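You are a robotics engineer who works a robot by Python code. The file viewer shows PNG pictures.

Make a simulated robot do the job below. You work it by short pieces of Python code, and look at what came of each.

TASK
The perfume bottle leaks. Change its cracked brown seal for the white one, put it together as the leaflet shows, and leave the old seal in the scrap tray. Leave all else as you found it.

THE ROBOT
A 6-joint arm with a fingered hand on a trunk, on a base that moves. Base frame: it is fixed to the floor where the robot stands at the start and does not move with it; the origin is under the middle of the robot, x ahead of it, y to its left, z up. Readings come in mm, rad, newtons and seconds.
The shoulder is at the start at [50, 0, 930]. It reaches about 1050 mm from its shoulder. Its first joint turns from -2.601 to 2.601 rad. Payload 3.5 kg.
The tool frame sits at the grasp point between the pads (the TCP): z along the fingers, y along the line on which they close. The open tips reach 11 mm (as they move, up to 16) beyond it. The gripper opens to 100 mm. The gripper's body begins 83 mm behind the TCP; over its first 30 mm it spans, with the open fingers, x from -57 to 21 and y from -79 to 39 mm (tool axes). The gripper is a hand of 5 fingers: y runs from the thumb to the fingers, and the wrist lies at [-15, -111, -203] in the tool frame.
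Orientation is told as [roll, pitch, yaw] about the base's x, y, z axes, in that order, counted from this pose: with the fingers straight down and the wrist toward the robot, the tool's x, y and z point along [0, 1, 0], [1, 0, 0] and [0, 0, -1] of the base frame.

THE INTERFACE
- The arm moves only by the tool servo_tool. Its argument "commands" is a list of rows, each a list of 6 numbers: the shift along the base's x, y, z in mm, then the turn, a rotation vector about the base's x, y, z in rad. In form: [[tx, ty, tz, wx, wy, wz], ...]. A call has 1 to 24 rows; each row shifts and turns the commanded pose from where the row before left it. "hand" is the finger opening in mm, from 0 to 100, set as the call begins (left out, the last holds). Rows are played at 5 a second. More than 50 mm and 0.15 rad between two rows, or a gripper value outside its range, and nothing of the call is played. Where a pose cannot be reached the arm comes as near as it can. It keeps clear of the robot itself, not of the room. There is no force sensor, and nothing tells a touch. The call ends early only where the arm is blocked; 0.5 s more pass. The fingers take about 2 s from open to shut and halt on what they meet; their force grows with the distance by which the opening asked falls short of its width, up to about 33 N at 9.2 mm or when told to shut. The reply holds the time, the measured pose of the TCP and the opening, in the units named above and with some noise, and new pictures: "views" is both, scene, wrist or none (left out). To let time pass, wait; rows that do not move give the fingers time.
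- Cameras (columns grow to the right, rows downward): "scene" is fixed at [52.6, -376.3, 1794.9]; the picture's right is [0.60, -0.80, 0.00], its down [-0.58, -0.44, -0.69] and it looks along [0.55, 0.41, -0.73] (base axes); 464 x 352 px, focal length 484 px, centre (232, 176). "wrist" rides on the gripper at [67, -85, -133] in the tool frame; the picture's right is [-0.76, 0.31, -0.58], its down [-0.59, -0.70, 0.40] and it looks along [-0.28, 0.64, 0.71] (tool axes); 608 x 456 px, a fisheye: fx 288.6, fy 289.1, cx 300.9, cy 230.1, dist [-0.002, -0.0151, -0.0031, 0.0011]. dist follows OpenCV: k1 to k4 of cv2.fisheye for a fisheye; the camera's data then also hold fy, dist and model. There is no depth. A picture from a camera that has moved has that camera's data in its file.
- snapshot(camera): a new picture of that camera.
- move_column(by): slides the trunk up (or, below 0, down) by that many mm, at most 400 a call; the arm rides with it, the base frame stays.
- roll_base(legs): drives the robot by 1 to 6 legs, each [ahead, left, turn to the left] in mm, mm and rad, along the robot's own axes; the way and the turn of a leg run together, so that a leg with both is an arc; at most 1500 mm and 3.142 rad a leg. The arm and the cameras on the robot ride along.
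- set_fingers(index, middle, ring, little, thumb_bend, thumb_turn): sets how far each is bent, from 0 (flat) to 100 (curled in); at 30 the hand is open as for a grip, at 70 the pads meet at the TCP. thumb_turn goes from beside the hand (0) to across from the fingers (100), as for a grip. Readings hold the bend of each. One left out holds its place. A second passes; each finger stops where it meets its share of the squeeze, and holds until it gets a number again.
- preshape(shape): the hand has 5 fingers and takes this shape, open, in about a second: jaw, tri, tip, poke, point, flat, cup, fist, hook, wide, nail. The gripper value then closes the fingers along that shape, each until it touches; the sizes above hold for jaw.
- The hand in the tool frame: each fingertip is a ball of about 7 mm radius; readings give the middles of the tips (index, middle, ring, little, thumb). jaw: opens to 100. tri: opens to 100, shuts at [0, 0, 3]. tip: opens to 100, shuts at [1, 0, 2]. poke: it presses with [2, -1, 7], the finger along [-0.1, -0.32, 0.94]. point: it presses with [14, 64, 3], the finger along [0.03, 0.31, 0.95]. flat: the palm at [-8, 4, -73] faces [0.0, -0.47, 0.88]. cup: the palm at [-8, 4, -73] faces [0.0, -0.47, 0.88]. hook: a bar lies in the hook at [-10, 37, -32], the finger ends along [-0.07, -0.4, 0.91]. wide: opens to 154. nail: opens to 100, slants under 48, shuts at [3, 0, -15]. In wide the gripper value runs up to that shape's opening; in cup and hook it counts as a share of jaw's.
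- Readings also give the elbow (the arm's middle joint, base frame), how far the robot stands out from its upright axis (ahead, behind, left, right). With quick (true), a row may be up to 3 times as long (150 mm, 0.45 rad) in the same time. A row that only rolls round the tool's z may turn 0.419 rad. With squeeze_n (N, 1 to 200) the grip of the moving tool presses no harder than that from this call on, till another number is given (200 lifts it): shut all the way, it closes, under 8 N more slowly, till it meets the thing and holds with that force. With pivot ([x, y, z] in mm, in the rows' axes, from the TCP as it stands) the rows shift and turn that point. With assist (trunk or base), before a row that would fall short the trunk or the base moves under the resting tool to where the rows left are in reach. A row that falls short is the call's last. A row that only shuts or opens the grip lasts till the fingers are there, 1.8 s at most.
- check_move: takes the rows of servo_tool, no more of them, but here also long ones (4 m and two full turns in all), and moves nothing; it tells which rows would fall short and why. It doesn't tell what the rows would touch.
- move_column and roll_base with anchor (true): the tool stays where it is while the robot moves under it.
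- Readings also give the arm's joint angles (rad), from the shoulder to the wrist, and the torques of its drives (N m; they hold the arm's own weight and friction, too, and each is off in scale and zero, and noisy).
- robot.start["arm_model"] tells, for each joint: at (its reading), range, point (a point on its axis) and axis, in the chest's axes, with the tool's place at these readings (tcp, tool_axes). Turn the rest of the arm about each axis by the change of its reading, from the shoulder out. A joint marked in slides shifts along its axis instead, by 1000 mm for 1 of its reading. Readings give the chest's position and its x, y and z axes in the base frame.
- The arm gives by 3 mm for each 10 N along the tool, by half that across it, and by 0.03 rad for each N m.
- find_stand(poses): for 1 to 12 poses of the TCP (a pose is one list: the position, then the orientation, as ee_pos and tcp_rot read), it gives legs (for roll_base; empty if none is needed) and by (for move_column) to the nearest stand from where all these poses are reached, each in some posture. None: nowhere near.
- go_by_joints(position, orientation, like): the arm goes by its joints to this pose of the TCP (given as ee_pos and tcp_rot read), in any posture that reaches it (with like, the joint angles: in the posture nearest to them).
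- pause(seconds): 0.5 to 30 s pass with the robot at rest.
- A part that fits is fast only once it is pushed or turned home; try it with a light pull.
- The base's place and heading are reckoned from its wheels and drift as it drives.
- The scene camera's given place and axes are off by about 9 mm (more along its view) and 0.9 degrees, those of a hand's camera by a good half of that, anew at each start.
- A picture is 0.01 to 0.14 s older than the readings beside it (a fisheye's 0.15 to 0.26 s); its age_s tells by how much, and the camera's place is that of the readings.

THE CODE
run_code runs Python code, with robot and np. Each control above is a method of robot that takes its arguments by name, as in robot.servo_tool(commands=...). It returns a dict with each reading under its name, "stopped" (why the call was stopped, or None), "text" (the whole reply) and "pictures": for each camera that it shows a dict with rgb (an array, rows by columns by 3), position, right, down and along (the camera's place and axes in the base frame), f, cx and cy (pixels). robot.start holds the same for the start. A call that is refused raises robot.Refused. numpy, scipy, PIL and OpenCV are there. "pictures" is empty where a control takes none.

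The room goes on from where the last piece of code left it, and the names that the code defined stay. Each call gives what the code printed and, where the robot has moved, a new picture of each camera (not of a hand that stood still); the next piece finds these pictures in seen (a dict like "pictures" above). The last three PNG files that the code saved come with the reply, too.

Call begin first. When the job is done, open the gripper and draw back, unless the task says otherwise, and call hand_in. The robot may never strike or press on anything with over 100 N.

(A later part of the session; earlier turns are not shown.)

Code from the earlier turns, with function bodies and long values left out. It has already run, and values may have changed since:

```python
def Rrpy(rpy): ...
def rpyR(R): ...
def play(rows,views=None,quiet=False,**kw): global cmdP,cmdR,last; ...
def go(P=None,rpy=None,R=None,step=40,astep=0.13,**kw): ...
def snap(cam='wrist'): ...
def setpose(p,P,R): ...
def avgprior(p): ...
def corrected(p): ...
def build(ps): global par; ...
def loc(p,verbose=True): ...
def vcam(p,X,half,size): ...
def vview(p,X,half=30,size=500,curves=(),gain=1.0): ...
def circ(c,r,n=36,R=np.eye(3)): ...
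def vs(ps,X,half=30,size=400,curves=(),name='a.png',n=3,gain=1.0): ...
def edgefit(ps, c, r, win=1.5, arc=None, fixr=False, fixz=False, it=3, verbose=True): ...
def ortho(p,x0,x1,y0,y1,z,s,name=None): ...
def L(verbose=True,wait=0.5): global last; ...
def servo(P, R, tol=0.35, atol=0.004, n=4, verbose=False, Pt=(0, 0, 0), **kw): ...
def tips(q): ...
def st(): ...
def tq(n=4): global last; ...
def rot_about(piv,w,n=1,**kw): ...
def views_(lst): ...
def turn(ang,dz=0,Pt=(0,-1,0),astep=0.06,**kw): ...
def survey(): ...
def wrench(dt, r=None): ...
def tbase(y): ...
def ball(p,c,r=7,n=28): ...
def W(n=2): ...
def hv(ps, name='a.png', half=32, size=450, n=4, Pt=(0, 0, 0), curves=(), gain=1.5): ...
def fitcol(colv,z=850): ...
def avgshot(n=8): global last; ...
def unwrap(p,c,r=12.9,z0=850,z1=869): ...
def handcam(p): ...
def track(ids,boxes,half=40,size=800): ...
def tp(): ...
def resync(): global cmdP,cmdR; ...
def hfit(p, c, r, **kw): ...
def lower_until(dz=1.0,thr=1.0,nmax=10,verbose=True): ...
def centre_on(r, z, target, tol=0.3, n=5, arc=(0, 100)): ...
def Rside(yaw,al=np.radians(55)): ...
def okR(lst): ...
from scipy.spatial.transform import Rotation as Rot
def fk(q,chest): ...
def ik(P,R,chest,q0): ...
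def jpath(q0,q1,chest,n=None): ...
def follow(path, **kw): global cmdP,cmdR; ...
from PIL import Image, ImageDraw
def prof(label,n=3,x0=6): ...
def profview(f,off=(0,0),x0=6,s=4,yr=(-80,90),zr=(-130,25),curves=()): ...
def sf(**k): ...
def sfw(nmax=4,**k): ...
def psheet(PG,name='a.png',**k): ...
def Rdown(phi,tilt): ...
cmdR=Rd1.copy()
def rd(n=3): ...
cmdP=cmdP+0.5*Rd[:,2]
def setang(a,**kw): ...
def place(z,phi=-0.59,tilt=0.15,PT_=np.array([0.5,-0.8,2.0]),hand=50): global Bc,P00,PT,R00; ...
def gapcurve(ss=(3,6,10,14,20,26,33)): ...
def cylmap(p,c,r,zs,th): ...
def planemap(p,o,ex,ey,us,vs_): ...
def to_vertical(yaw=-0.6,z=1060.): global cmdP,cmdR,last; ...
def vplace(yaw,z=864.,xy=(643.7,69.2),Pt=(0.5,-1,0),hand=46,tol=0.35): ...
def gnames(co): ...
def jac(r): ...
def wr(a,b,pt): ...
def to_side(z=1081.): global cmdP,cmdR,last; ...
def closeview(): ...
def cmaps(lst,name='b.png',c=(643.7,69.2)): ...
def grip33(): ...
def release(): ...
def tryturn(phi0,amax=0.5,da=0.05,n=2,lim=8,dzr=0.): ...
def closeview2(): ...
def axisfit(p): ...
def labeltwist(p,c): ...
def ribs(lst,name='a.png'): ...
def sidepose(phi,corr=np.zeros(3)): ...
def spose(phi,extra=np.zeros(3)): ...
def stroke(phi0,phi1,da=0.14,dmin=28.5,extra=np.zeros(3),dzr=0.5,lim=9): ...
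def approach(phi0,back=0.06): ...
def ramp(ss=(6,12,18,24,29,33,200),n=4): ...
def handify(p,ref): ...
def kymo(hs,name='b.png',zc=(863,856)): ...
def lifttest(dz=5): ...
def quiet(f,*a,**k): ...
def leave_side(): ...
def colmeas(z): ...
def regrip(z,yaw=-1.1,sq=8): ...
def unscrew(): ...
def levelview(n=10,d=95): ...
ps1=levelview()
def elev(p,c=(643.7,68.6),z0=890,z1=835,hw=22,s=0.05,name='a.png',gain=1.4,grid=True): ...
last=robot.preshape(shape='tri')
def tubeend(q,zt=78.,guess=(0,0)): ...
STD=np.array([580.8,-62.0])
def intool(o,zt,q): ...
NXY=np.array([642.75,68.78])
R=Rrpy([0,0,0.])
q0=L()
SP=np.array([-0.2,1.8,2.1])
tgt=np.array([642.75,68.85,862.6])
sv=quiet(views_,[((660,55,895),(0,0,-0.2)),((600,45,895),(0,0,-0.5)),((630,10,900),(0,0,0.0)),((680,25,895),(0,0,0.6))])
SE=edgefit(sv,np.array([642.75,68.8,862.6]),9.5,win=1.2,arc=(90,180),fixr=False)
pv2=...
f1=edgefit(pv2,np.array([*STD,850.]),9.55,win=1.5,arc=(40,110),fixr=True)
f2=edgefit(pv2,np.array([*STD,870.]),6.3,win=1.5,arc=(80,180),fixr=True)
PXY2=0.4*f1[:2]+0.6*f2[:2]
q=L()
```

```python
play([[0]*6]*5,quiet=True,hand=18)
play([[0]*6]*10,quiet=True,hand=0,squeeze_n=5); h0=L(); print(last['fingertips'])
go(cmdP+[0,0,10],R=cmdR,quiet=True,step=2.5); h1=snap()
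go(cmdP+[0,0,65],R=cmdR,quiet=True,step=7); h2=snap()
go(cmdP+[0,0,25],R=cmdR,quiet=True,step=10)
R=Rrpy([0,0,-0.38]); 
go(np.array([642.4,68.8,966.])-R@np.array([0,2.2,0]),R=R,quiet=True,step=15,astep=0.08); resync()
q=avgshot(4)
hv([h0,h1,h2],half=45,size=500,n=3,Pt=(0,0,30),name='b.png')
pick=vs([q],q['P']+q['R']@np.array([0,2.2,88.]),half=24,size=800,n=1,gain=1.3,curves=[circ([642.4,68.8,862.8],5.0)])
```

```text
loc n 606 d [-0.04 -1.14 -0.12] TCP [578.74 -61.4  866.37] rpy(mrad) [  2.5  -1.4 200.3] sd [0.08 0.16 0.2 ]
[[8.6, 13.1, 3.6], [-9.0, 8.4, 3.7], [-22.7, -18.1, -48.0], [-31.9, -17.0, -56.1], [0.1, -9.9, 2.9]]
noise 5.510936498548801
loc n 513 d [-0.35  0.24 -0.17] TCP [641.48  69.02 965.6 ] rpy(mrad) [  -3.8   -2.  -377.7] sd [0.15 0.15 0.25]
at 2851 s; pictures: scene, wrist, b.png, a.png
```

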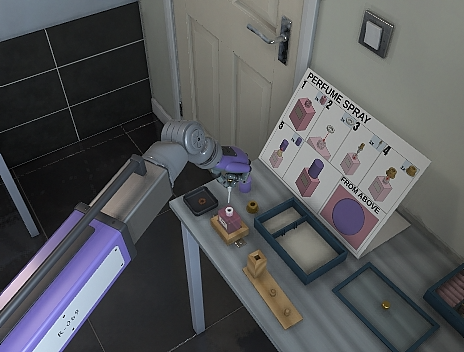

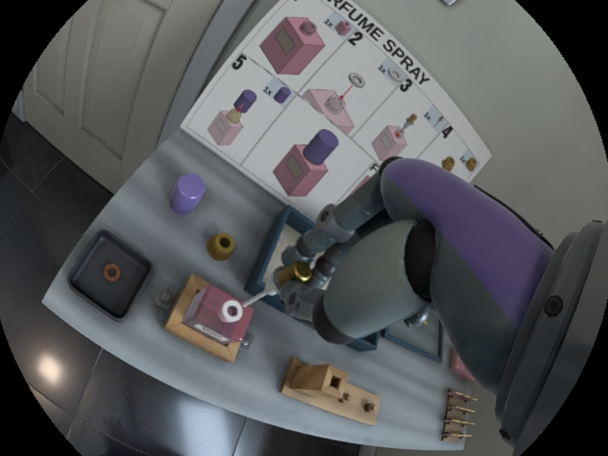

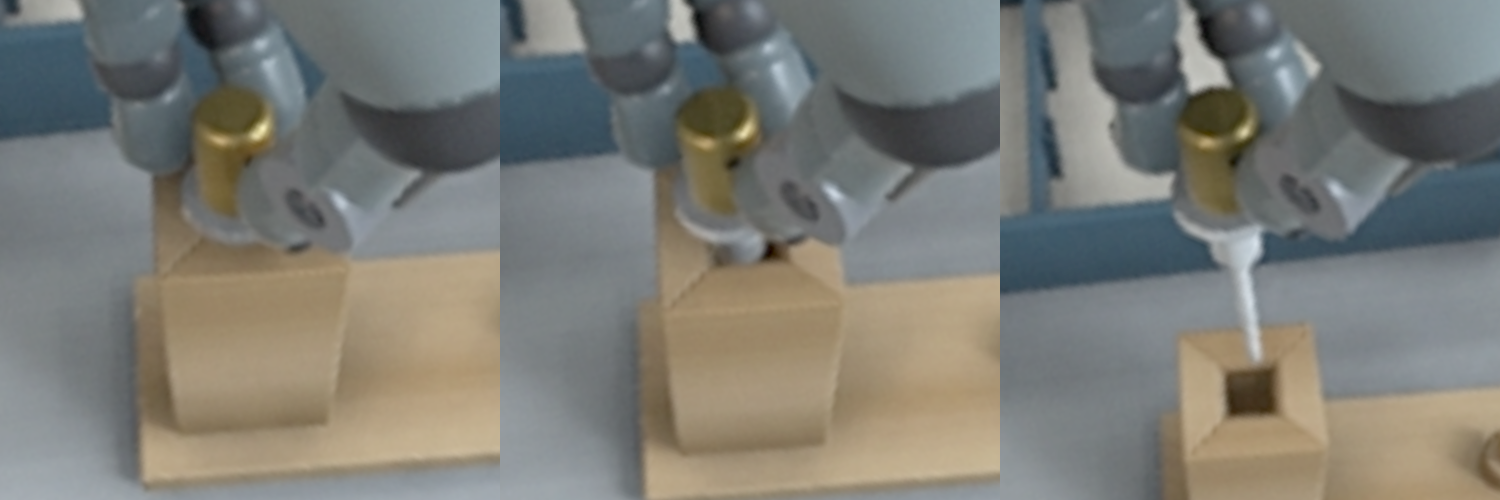

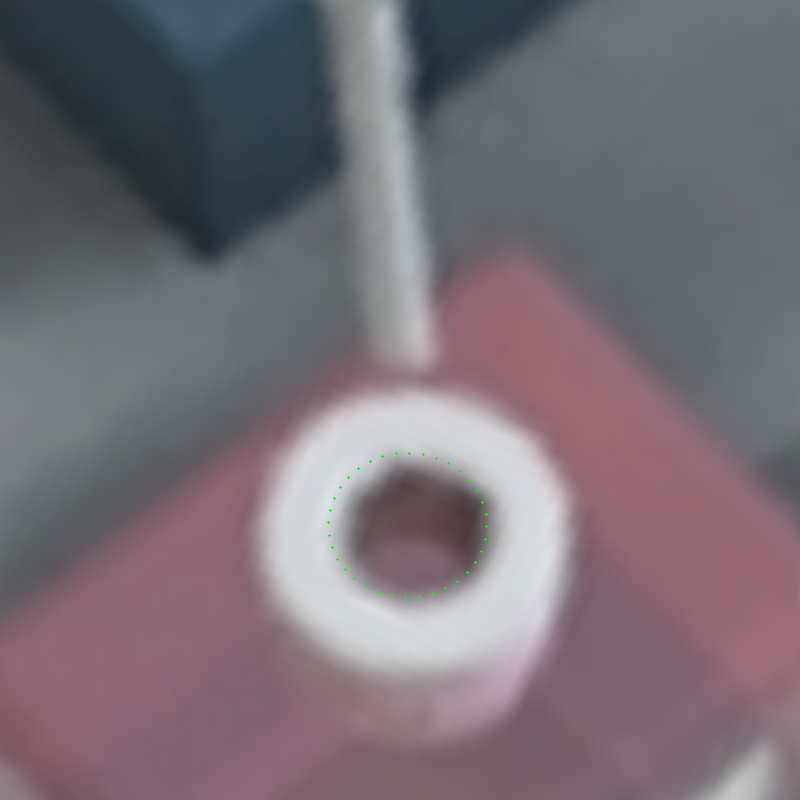

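```python
o=pick(404,345)
for zt in (77,79,81): print(intool(o,zt,q).round(1))
for z_ in (-3.8,-4.5): print(hfit(q,np.array([1.5,4.5,z_]),6.3,win=1.5,arc=(80,180),fixr=True,fixz=True))
print(hfit(q,np.array([0.5,3.5,15.]),9.55,win=1.5,arc=(0,110),fixr=True,fixz=True))
print(last['fingertips'])
hd=hfit(q,np.array([1.5,4.5,-3.8]),6.3,win=1.5,arc=(80,180),fixr=True,fixz=True)[:3]
TE=intool(o,79,q)
axp=(TE-hd)/np.linalg.norm(TE-hd); print(axp)
def ring(t,r):
    z=axp; x=np.cross([0,1,0],z); x/=np.linalg.norm(x); return circ(hd+axp*t,r,R=np.c_[x,np.cross(z,x),z])
hv([q],half=40,size=900,n=1,Pt=(0,0,32),curves=[ring(0,6.3),ring(18,9.6),ring(21,9.6),ring(38,4.2),ring(83,1.4)])
```

```text
[ 0.9  0.5 77. ]
[ 0.3  1.3 79. ]
[-0.3  2.1 81. ]
[ 2.75  5.37 -3.8   6.3 ]
[ 3.13  4.92 -4.5   6.3 ]
[ 2.37  5.1  15.    9.55]
[[9.7, 13.0, 4.3], [-7.9, 4.3, 4.9], [-23.4, -18.9, -52.8], [-32.6, -17.5, -60.5], [0.2, -8.0, 2.3]]
[-0.03 -0.05  1.  ]
at 2851 s; pictures: a.png
```

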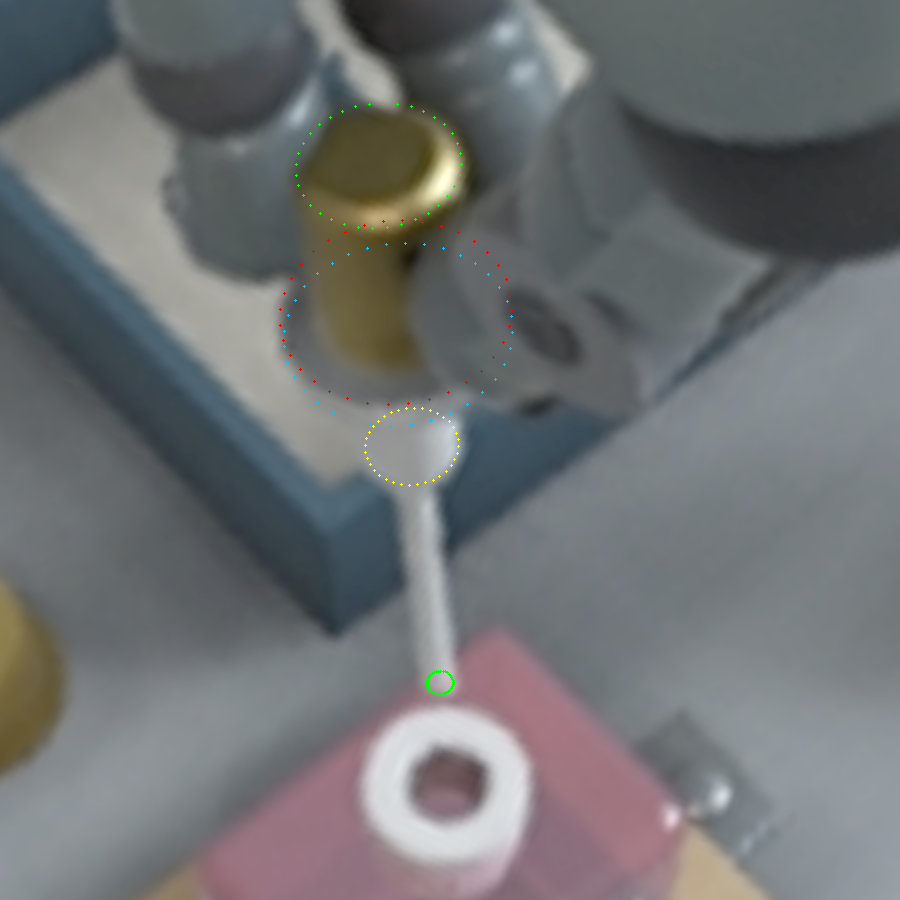

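```python
R0=Rrpy([0,0,-0.38]); a_w=R0@axp; w_=np.cross(a_w,[0,0,-1.]); Rp=Rot.from_rotvec(w_).as_matrix()@R0; print((Rp@axp).round(3))
HXY=np.array([642.3,68.7])
go(np.array([*HXY,872.])-Rp@TE,R=Rp,quiet=True,step=6,astep=0.03)
servo(np.array([*HXY,869.]),Rp,tol=0.6,Pt=TE,n=3)
hs=[L(verbose=False)]
for dz in (-5,-5,-8):
    go(cmdP+[0,0,dz],R=cmdR,quiet=True,step=2.5); hs.append(L(verbose=False))
print(last['fingertips'])
vs(hs,np.array([*HXY,866]),half=18,size=400,n=4,gain=1.3,name='a.png')
```

```text
[-0. -0. -1.]
servo it 3 err [0.36 1.44 0.79] ang mrad [ 0.96 -7.15  2.22] TCP [636.72  66.82 947.05]
[[9.2, 11.9, 2.6], [-9.3, 1.2, 0.8], [-23.4, -18.9, -52.8], [-32.6, -17.5, -60.5], [0.1, -8.0, 2.7]]
at 2862 s; pictures: scene, wrist, a.png
```

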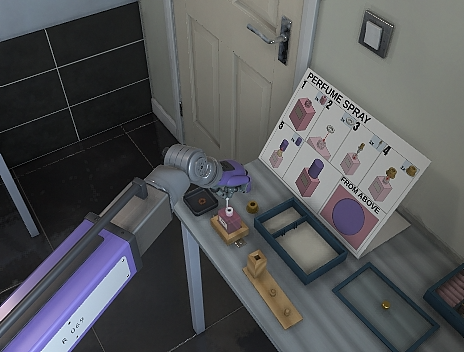

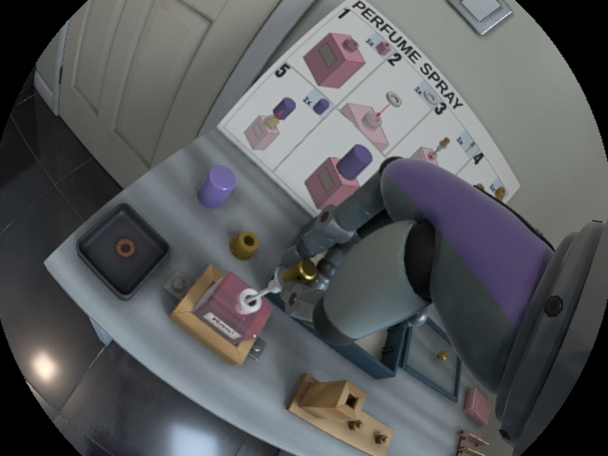

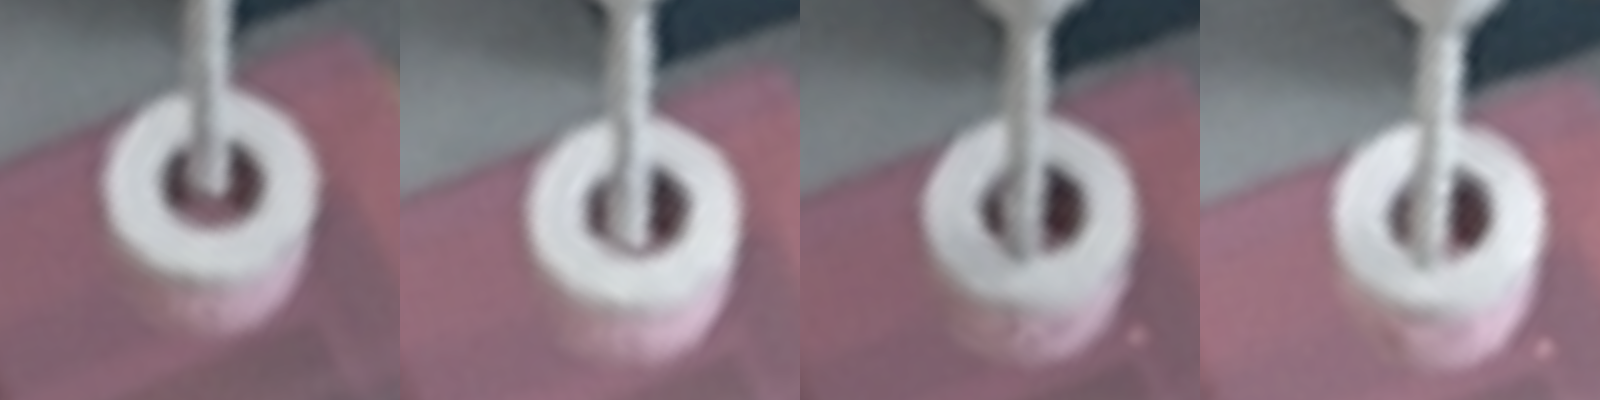

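```python
q5=L(); print(W(3).round(2), last['fingertips'])
for h in hs: print(h['P'].round(1),h['ee_pos'],(rpyR(h['R'])*1000).round(0))
hv([q]+hs+[q5],half=38,size=530,n=3,Pt=(0,0,32),gain=1.3)
```

```text
loc n 4 d [-0.27 -0.37  0.06] TCP [633.64  67.07 934.22] rpy(mrad) [  8.6 -52.6  -3.9] sd [0.4  0.47 0.58]
[  3.25   0.16 -13.27  -0.18   0.09  -0.13] [[9.7, 12.7, 3.0], [-9.3, 1.2, 0.8], [-22.7, -18.8, -53.2], [-32.6, -17.5, -60.5], [-1.4, -7.2, 1.7]]
[637.   66.9 947.1] [636.0, 68.8, 947.3] [  8. -50.  -2.]
[633.9  68.  942.4] [635.1, 69.2, 941.7] [  8. -49.  -2.]
[633.3  68.3 938.6] [634.3, 69.8, 939.3] [  9. -50.  -2.]
[632.2  67.5 933.4] [632.3, 69.5, 934.0] [  9. -52. -11.]
at 2864 s; pictures: scene, wrist, a.png
```

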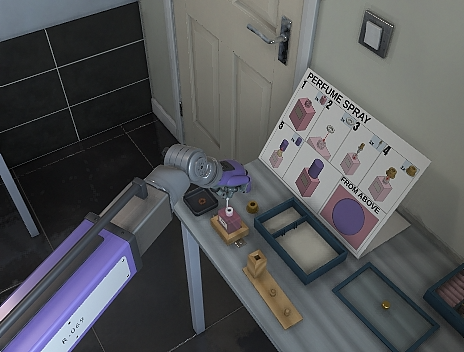

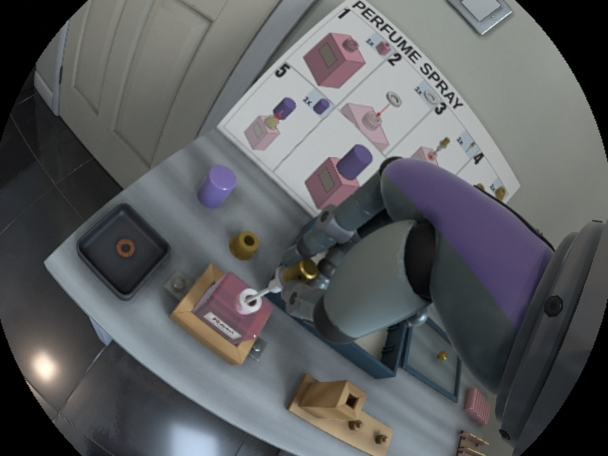

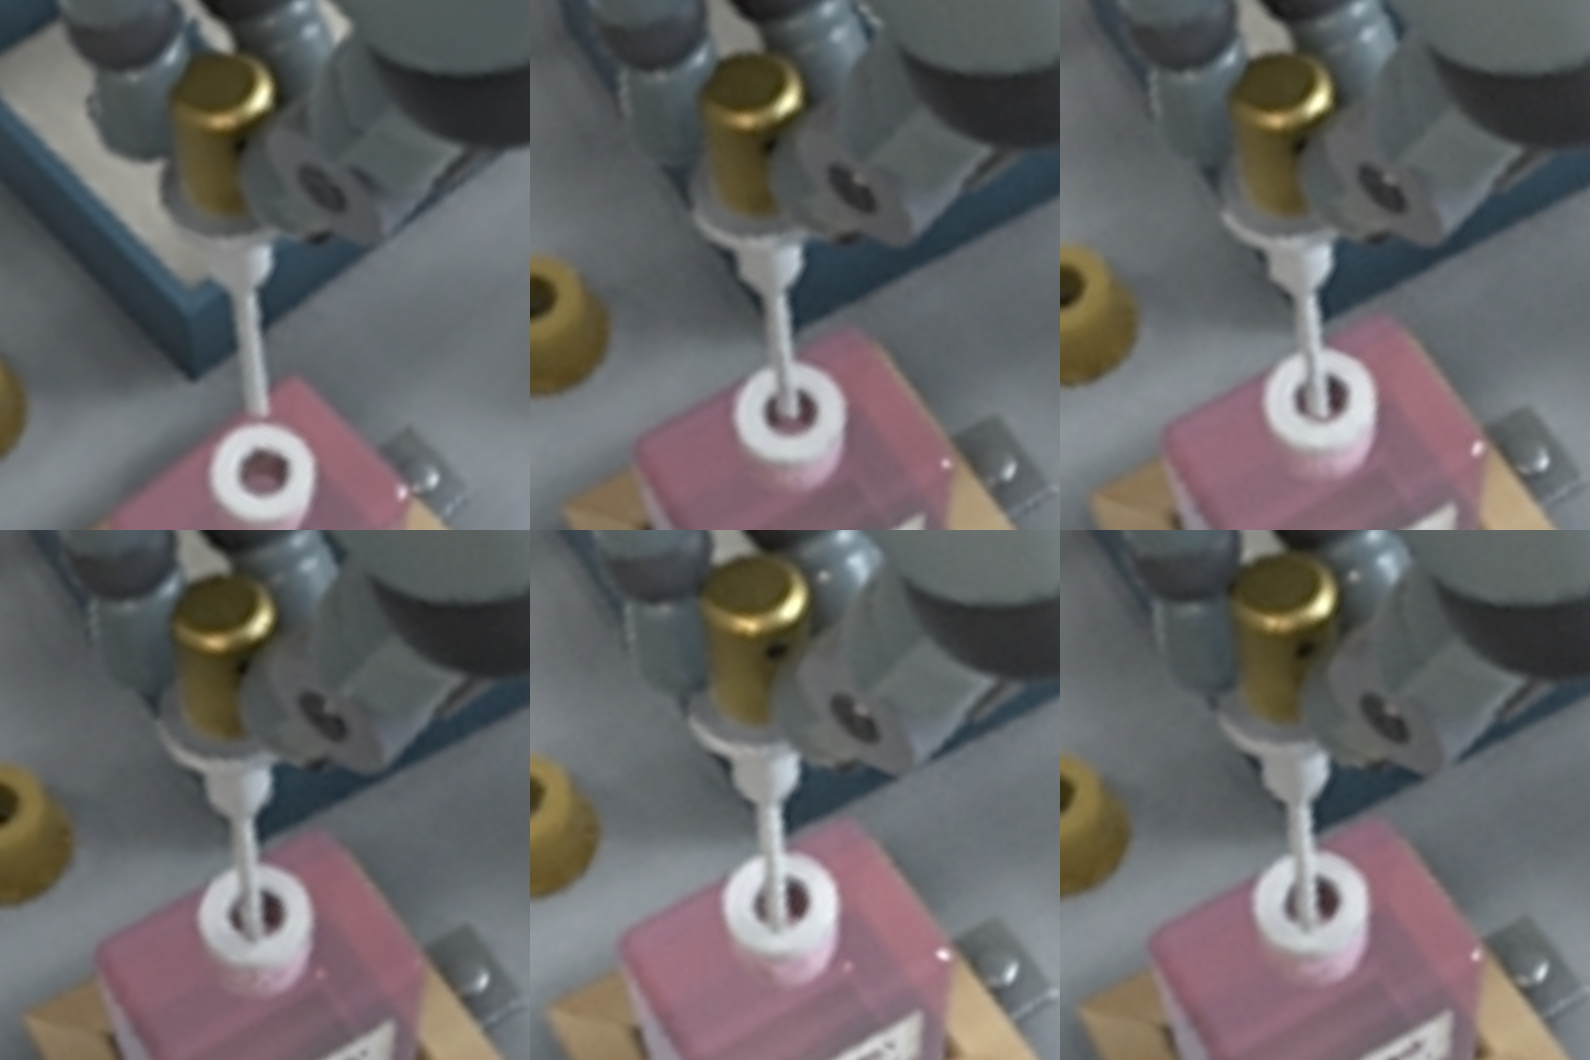

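```python
print('R0' in gnames(Rrpy.__code__))
R0=np.array([[0,1,0],[1,0,0],[0,0,-1.]])
print(last['tcp_rot'], rpyR(cmdR).round(3), cmdP.round(1), last['ee_pos'])
play([[0.5,0,2.8,0,0,0]]*5,quiet=True)
print(last['ee_pos'],W(3).round(2),last['fingertips'])
q6=avgshot(4)
hv([q5,q6],half=38,size=700,n=2,Pt=(0,0,32),gain=1.3)
pick=vs([q6],np.array([642.4,68.8,868]),half=20,size=700,n=1,gain=1.3,curves=[circ([642.15,68.85,862.8],5.0)],name='b.png')
```

```text
True
[0.019, -0.05, -0.193] [ 0.02 -0.05 -0.19] [635.8  70.3 929.4] [632.3, 69.5, 934.2]
[636.1, 71.1, 942.8] [ 2.68  0.41 -2.   -0.06  0.15 -0.01] [[8.9, 12.7, 4.4], [-9.1, 2.3, 2.5], [-23.4, -18.5, -50.8], [-32.5, -17.0, -58.2], [0.1, -7.4, 1.5]]
noise 7.5497639956833416
loc n 531 d [ 0.64 -0.18 -0.07] TCP [637.21  70.8  942.53] rpy(mrad) [  17.7  -47.2 -193.1] sd [0.13 0.13 0.22]
at 2869 s; pictures: scene, wrist, a.png, b.png
```

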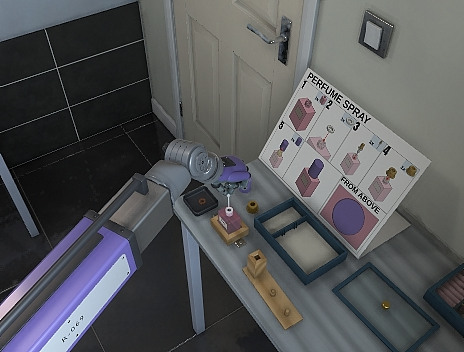

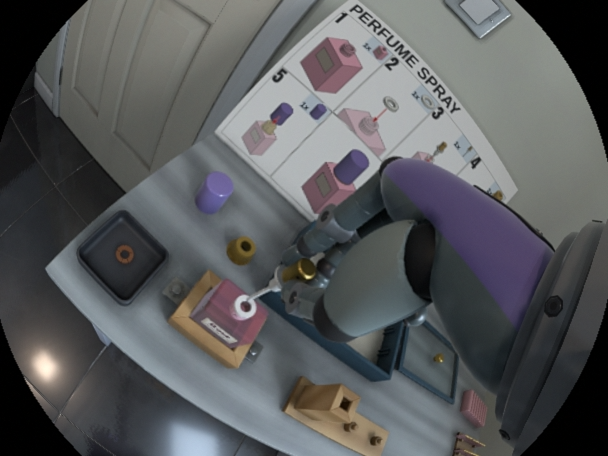

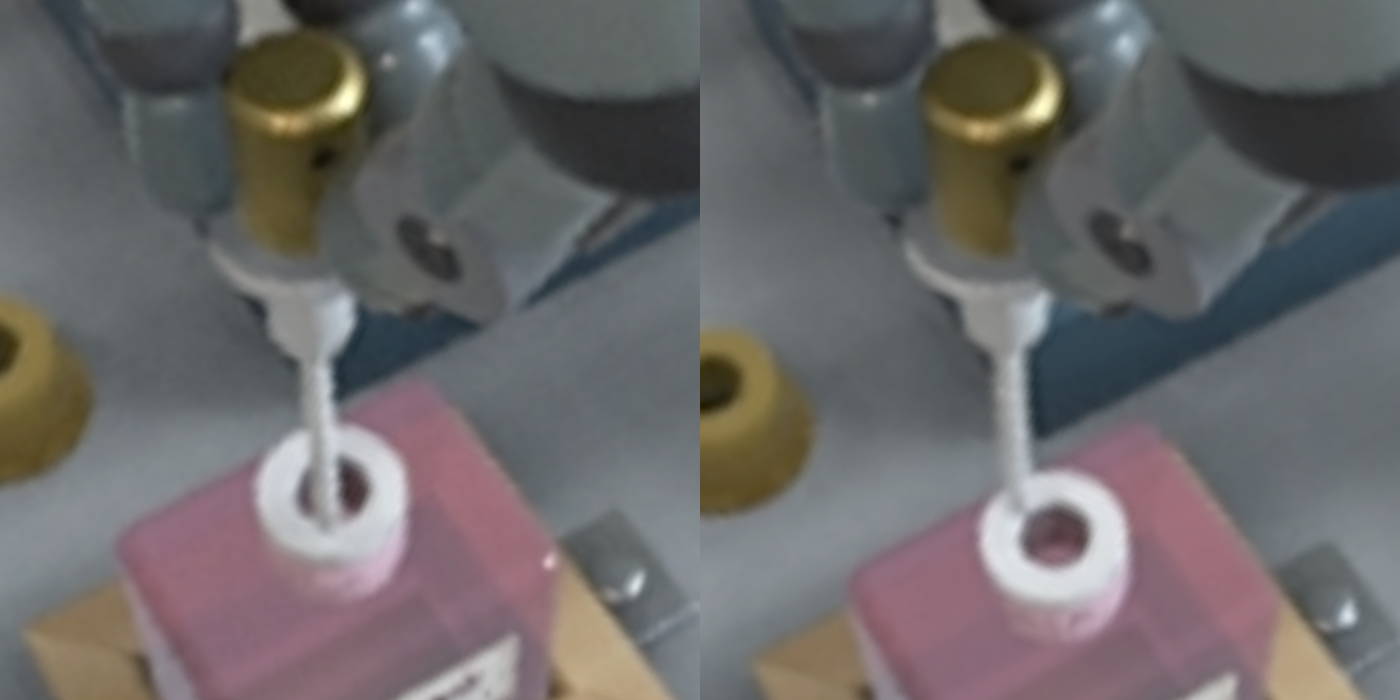

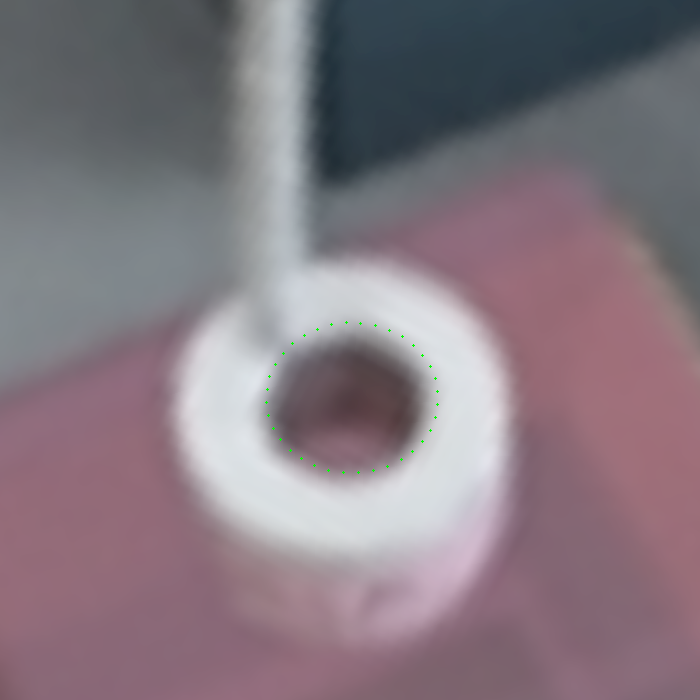

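```python
resync()
go(cmdP+[0,0,16],R=cmdR,quiet=True,step=5)
go(cmdP,R=Rot.from_rotvec([0,0,-0.15]).as_matrix()@cmdR,quiet=True,astep=0.05)
q7=avgshot(4)
hd=hfit(q7,np.array([3.5,4.,-7.5]),6.3,win=1.8,arc=(80,180),fixr=True,fixz=True)[:3]; print(hd)
print(hfit(q7,np.array([3.,4.,10.5]),9.55,win=1.8,arc=(0,110),fixr=True,fixz=True))
pick=vs([q7],q7['P']+q7['R']@np.array([1.5,2,75.]),half=12,size=600,n=1,gain=1.3,name='b.png')
hv([q7],half=38,size=700,n=1,Pt=(0,0,32),gain=1.3,curves=[circ(hd,6.3)])
```

```text
noise 2.1012424083731176
loc n 552 d [ 0.08 -0.68 -0.74] TCP [637.01  69.76 958.86] rpy(mrad) [  15.1  -55.1 -336.6] sd [0.14 0.14 0.25]
[ 2.23  5.28 -7.5 ]
[ 2.28  5.35 10.5   9.55]
at 2874 s; pictures: scene, wrist, b.png, a.png
```

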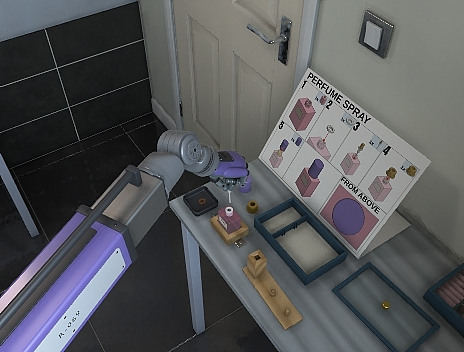

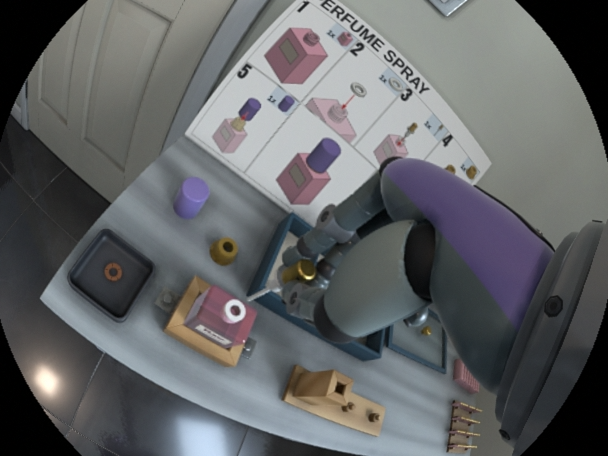

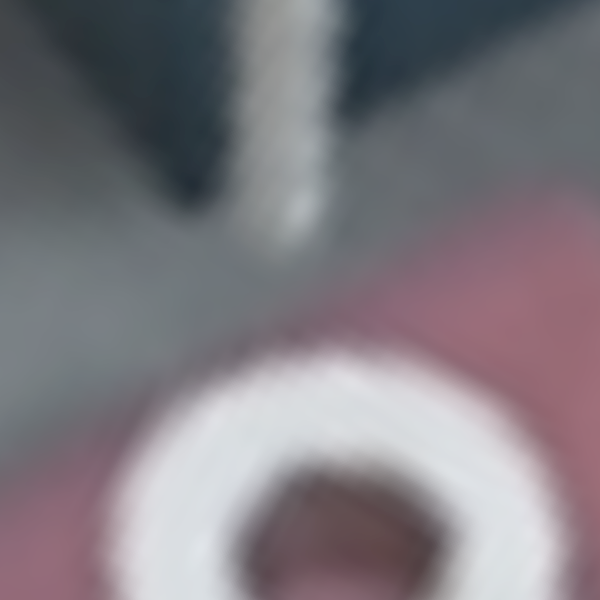

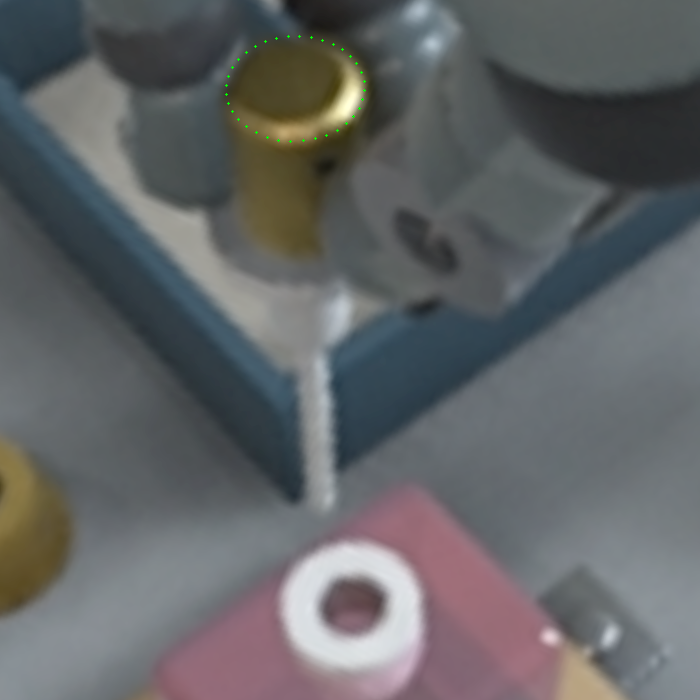

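```python
o=pick(283,222)
for zt in (73,75,77): print(intool(o,zt,q7).round(1))
TE=intool(o,75.3,q7); axp=(TE-hd)/np.linalg.norm(TE-hd); print(axp)
Ry=Rrpy([0,0,-0.34]); w_=np.cross(Ry@axp,[0,0,-1.]); Rp=Rot.from_rotvec(w_).as_matrix()@Ry
HXY=np.array([642.1,68.85])
resync()
go(np.array([*HXY,874.])-Rp@TE,R=Rp,quiet=True,step=5,astep=0.03)
servo(np.array([*HXY,868.]),Rp,tol=0.6,Pt=TE,n=3)
w0=W(4); hs=[L()]
for i in range(5):
    go(cmdP+[0,0,-3],R=cmdR,quiet=True,step=1.5); q=L(verbose=False); hs.append(q); w=W(2)-w0
    print((q['P']+q['R']@TE).round(1),w[:3].round(2))
    if w[2]<-1.8: break
vs(hs,np.array([*HXY,866]),half=16,size=400,n=3,gain=1.3,name='a.png')
```

```text
[ 0.9  4.5 73. ]
[ 0.3  5.3 75. ]
[-0.4  6.2 77. ]
[-0.03  0.    1.  ]
servo it 3 err [ 0.42 -0.49 -0.72] ang mrad [-3.1  -3.42  5.52] TCP [636.26  68.97 944.03]
loc n 545 d [-0.29  0.32 -0.26] TCP [636.4   69.12 943.99] rpy(mrad) [  26.8    6.4 -346. ] sd [0.14 0.12 0.2 ]
[641.9  69.6 866.1] [ 0.19 -0.13 -0.27]
[641.8  68.7 862.6] [-0.38 -0.26  0.53]
[641.8  69.2 859.2] [ 0.15  0.02 -0.31]
[641.8  69.5 857. ] [-0.44  0.05  0.73]
[641.9  69.7 853.7] [ 0.07  0.04 -0.44]
at 2892 s; pictures: scene, wrist, a.png
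```

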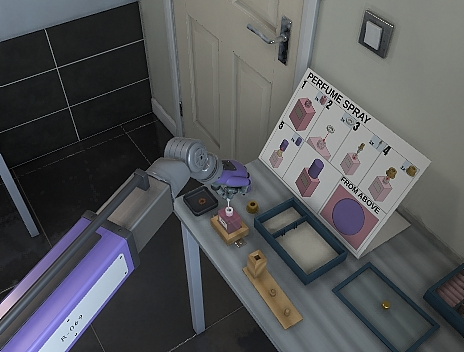

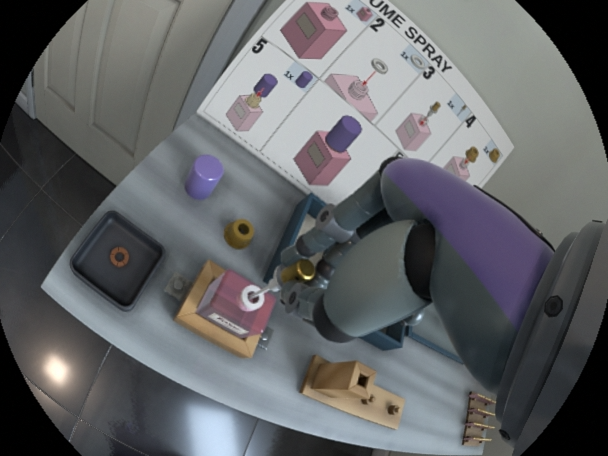

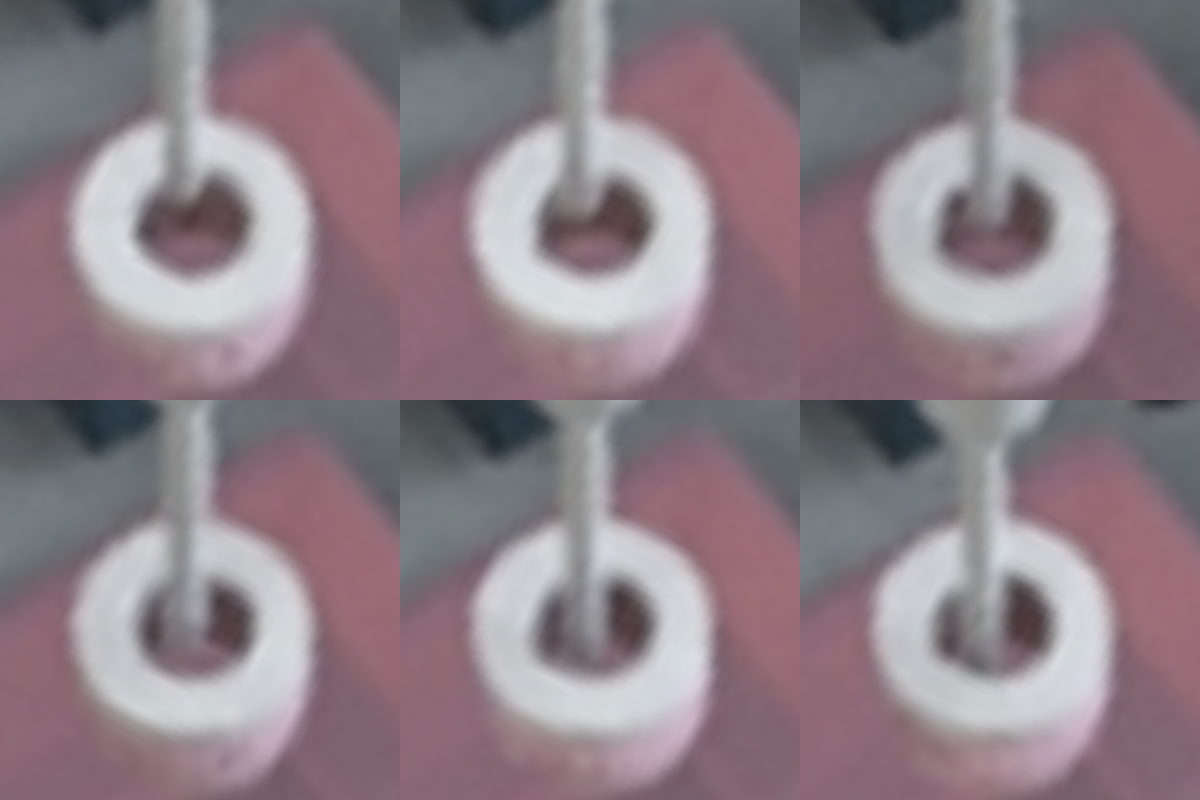

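```python
BP=hd+axp*38; FP=hd+axp*21.0
go(cmdP+[0,-0.4,-25],R=cmdR,quiet=True,step=4)
servo(np.array([642.4,68.85,870.]),Rp,tol=0.4,Pt=BP,n=4)
w0=W(4); hs=[L()]
for i in range(10):
    q=hs[-1]; fp_=q['P']+q['R']@FP; e=np.array([642.5,68.85])-(q['P']+q['R']@BP)[:2]
    dz=-min(3.0,fp_[2]-863.6)
    if dz>-0.4: break
    go(cmdP+[0.5*e[0],0.5*e[1],dz],R=cmdR,quiet=True,step=1.5); q=L(verbose=False); hs.append(q); w=W(2)-w0
    print((q['P']+q['R']@FP).round(1),w[:3].round(2))
    if w[2]<-1.8: break
vs(hs[-8:],np.array([*HXY,866]),half=18,size=400,n=4,gain=1.3,name='a.png')
```

```text
servo it 4 err [ 0.55  0.01 -0.13] ang mrad [ 1.65  5.65 -3.3 ] TCP [636.    68.71 900.55]
loc n 517 d [ 0.3   0.09 -0.53] TCP [636.26  68.82 900.29] rpy(mrad) [  24.9   -4.4 -337.4] sd [0.14 0.14 0.22]
[642.5  68.6 883.6] [ 0.14 -0.04 -0.04]
[642.4  69.1 880.3] [ 0.2  -0.25 -0.16]
[643.1  68.2 878. ] [-0.39 -0.11  0.43]
[642.7  68.3 875.3] [-0.1  -0.13  0.11]
[641.9  69.2 872.2] [-0.68  0.41  0.17]
[642.5  69.  869.5] [-0.5   0.21  0.49]
[642.1  68.9 867.3] [-0.59  0.3   0.81]
[641.8  68.6 864.2] [-0.62  0.35  0.79]
[642.3  68.8 862.6] [-1.05  0.42  0.56]
at 2922 s; pictures: scene, wrist, a.png
```

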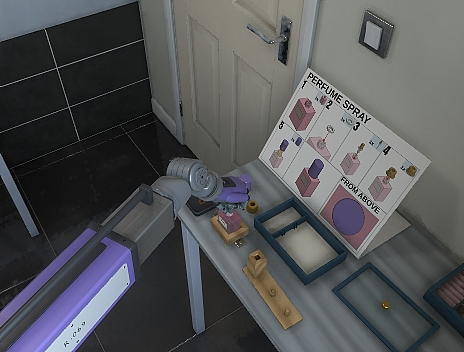

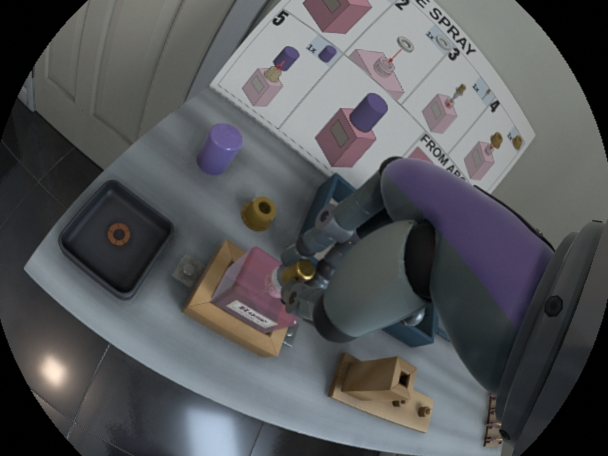

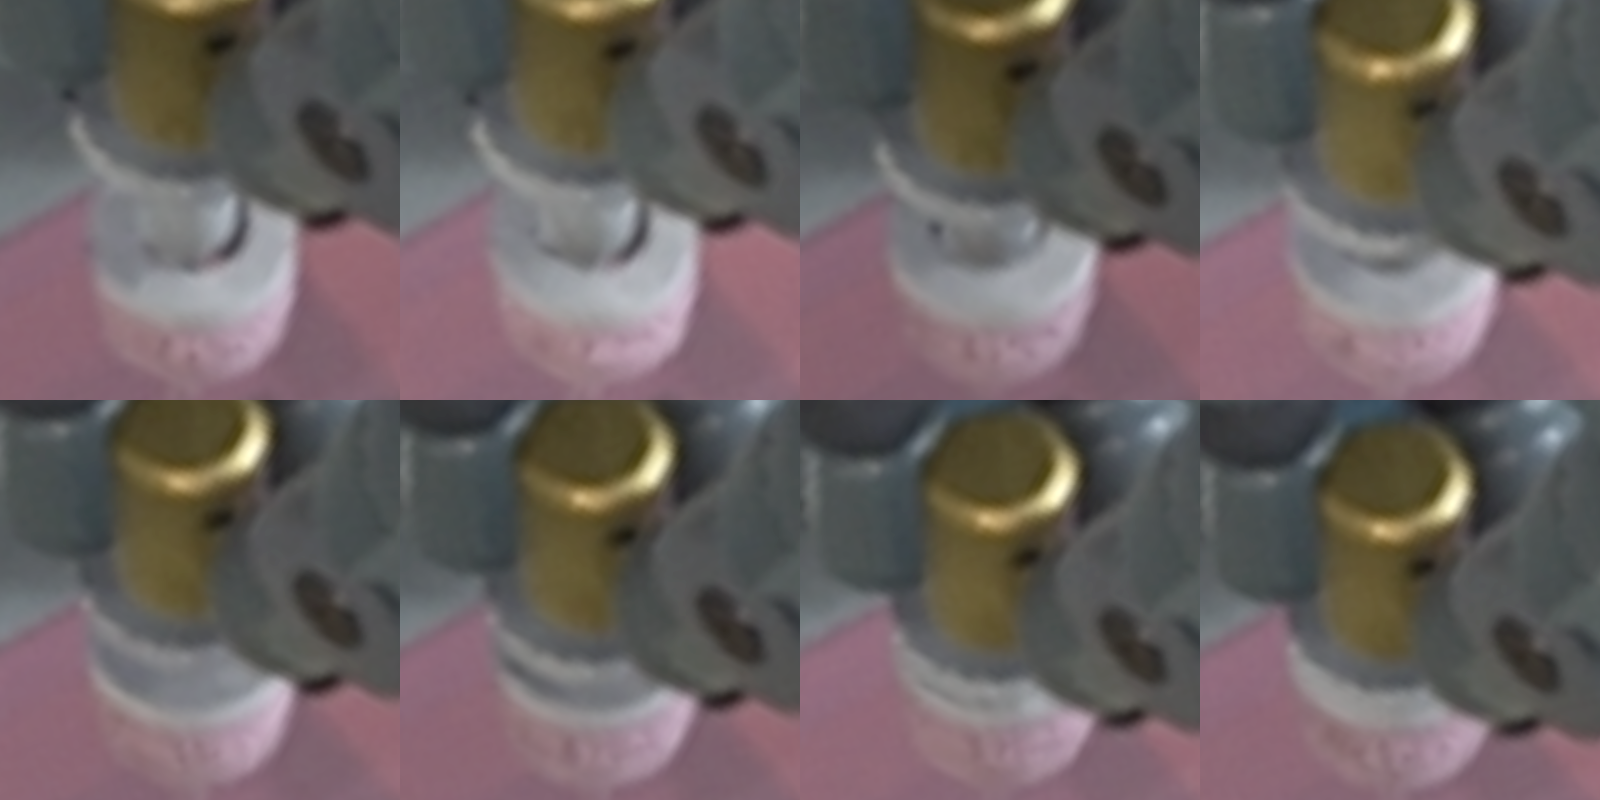

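```python
play([[0]*6]*3,quiet=True,hand=10,squeeze_n=2)
play([[0]*6]*6,quiet=True,hand=32)
go(cmdP+[0,0,30],R=cmdR,quiet=True,step=6)
go(cmdP+[0,0,15],rpy=[0,0,-0.3],quiet=True,hand=60); resync()
pv=quiet(views_,[((600,40,912),(0,0,-0.5)),((630,10,908),(0,0,0.0)),((680,20,912),(0,0,0.6)),((720,40,905),(0,0,0.9))])
cf1=edgefit(pv,np.array([642.5,68.8,865.5]),9.55,win=1.2,arc=(80,120),fixr=True)
cf2=edgefit(pv,np.array([642.5,68.8,883.8]),6.3,win=1.2,arc=(80,180),fixr=True)
vs(pv,np.array([642.5,68.8,868]),half=20,size=400,name='b.png',n=4,gain=1.3)
go(np.array([690,40,960.]),rpy=[0,0,0.5],quiet=True)
go(np.array([660,70,1060.]),rpy=[0,0,-0.3],quiet=True)
last=robot.preshape(shape='tip')
to_side()
ps2=levelview()
im1=elev(ps1,name=None,gain=1.1,s=0.06); im2=elev(ps2,name=None,gain=1.1,s=0.06)
S_=Image.new('RGB',(im1.size[0]*2,im1.size[1])); S_.paste(im1,(0,0)); S_.paste(im2,(im1.size[0],0)); S_.save('a.png')
```

```text
4 steps; last: loc n 142 d [ 0.3  -0.02 -0.36] TCP [719.68  39.01 904.75] rpy(mrad) [  3.4   2.6 900. ] sd [0.12 0.22 0.22]
circle [643.43  69.57 865.     9.55] n 56 mad 0.085
circle [643.87  69.55 883.35   6.3 ] n 132 mad 0.225
None [654.8, 69.0, 1081.9] [0.045, 1.573, 0.0, 0.014, -1.782, 0.602, 0.264]
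noise 2.775309557445518
loc n 456 d [ 0.87 -0.9  -1.43] TCP [706.91  66.81 929.92] rpy(mrad) [-1573.2    -0.    986.8] sd [0.18 0.31 0.34]
at 2949 s; pictures: scene, wrist, b.png, a.png
```

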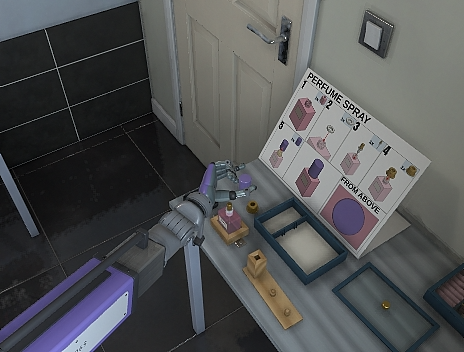

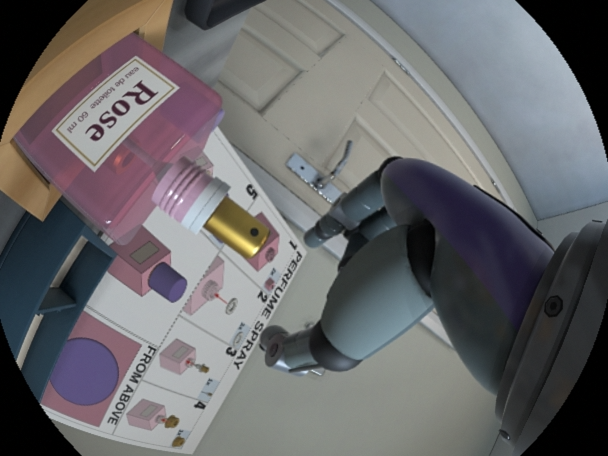

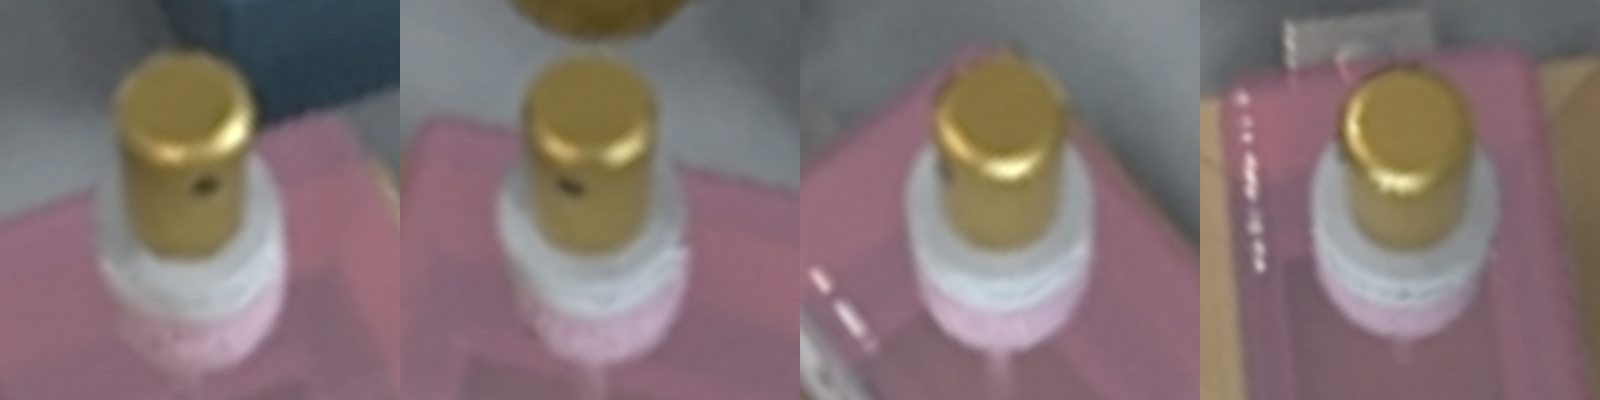

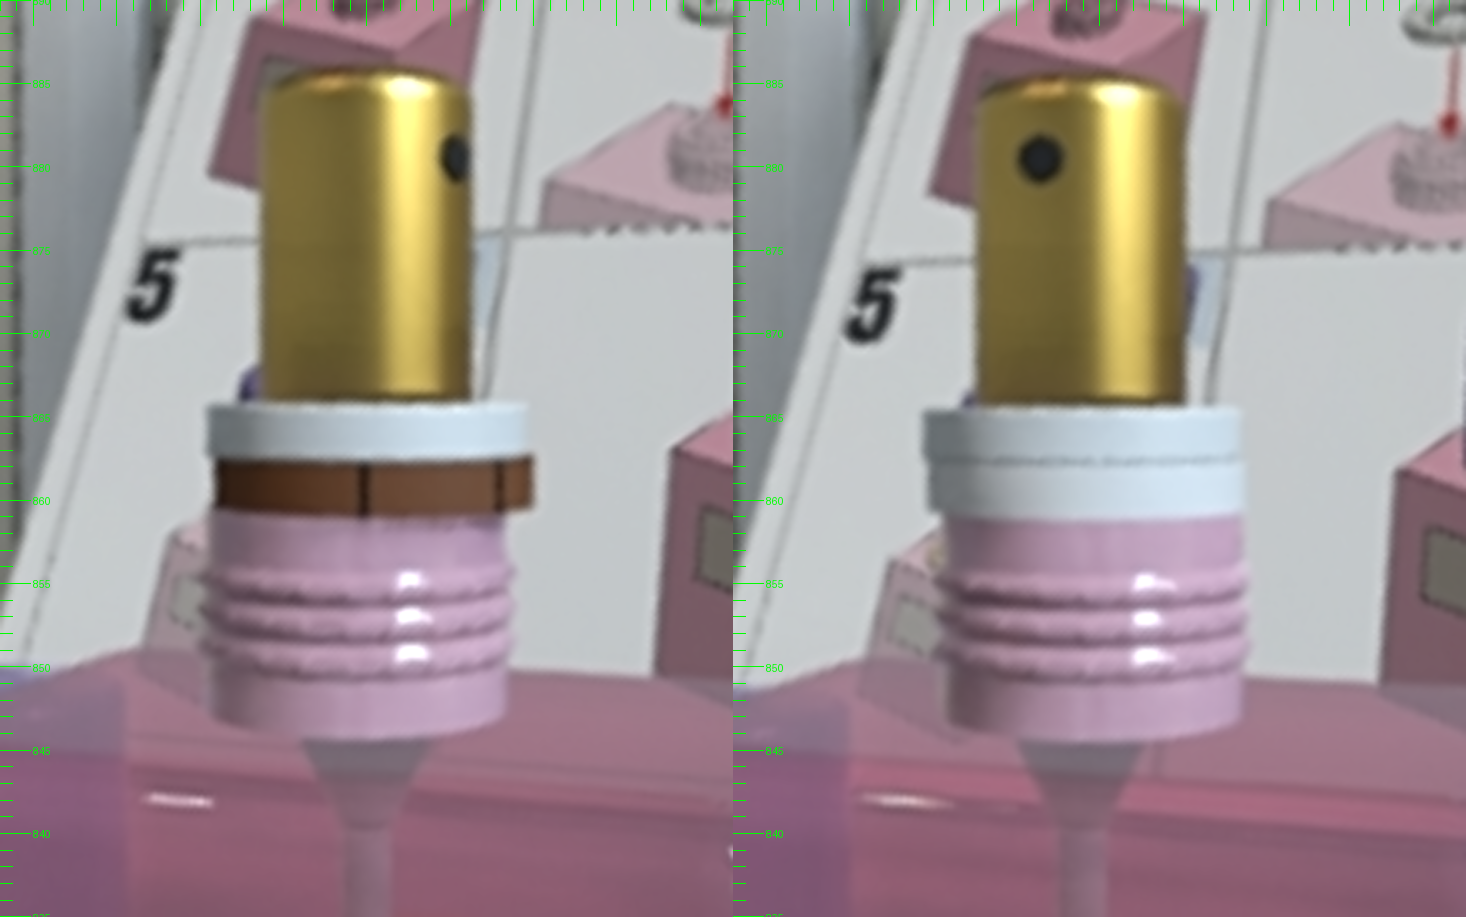

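```python
def side_to_vertical(yaw):
    global last
    go(cmdP+[0,0,35],R=cmdR,quiet=True,step=20)
    go(np.array([690,65,1010.]),R=Rdown(-0.3,0.15),quiet=True)
    go(np.array([655,69,1081.]),R=Rdown(-0.1,0.15),quiet=True)
    to_vertical(yaw)
    last=robot.preshape(shape='tri')
side_to_vertical(0.3)
go(np.array([700,50,960.]),rpy=[0,0,0.3],quiet=True,hand=60); resync()
cv_=quiet(views_,[((715,20,905),(0,0,0.3)),((740,70,905),(0,0,-0.5)),((790,40,890),(0,0,0.9)),((745,50,860),(0,0,0.7))])
g0=np.array([739.5,61.5])
c1=edgefit(cv_,np.array([*g0,780.3]),16.9,win=3,arc=(0,90),fixr=True)
c2=edgefit(cv_,np.array([*c1[:2],799]),7.0,win=1.5,arc=(0,180),fixr=False)
vs(cv_,np.array([*c1[:2],790]),half=26,size=400,name='a.png',n=4,gain=1.4,curves=[circ(c1[:3],c1[3]),circ(c2[:3],c2[3])])
```

```text
[-0.04  1.8   0.    0.13  0.17 -1.17 -0.28] 1.0694041399384225e-12
None [643.7, 71.3, 1060.4] [0.0, -0.001, 0.298] [-0.037, 1.801, 0.0, 0.126, 0.171, -1.176, -0.278] [-97.6, 0.5, 1125.8]
4 steps; last: loc n 146 d [ 0.92  0.48 -1.91] TCP [747.15  51.63 858.89] rpy(mrad) [ -0.1   2.4 703.5] sd [0.2  0.29 0.31]
circle [736.72  63.08 780.11  16.9 ] n 124 mad 0.319
circle [736.65  63.09 799.39   6.71] n 240 mad 0.211
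at 2966 s; pictures: scene, wrist, a.png
```

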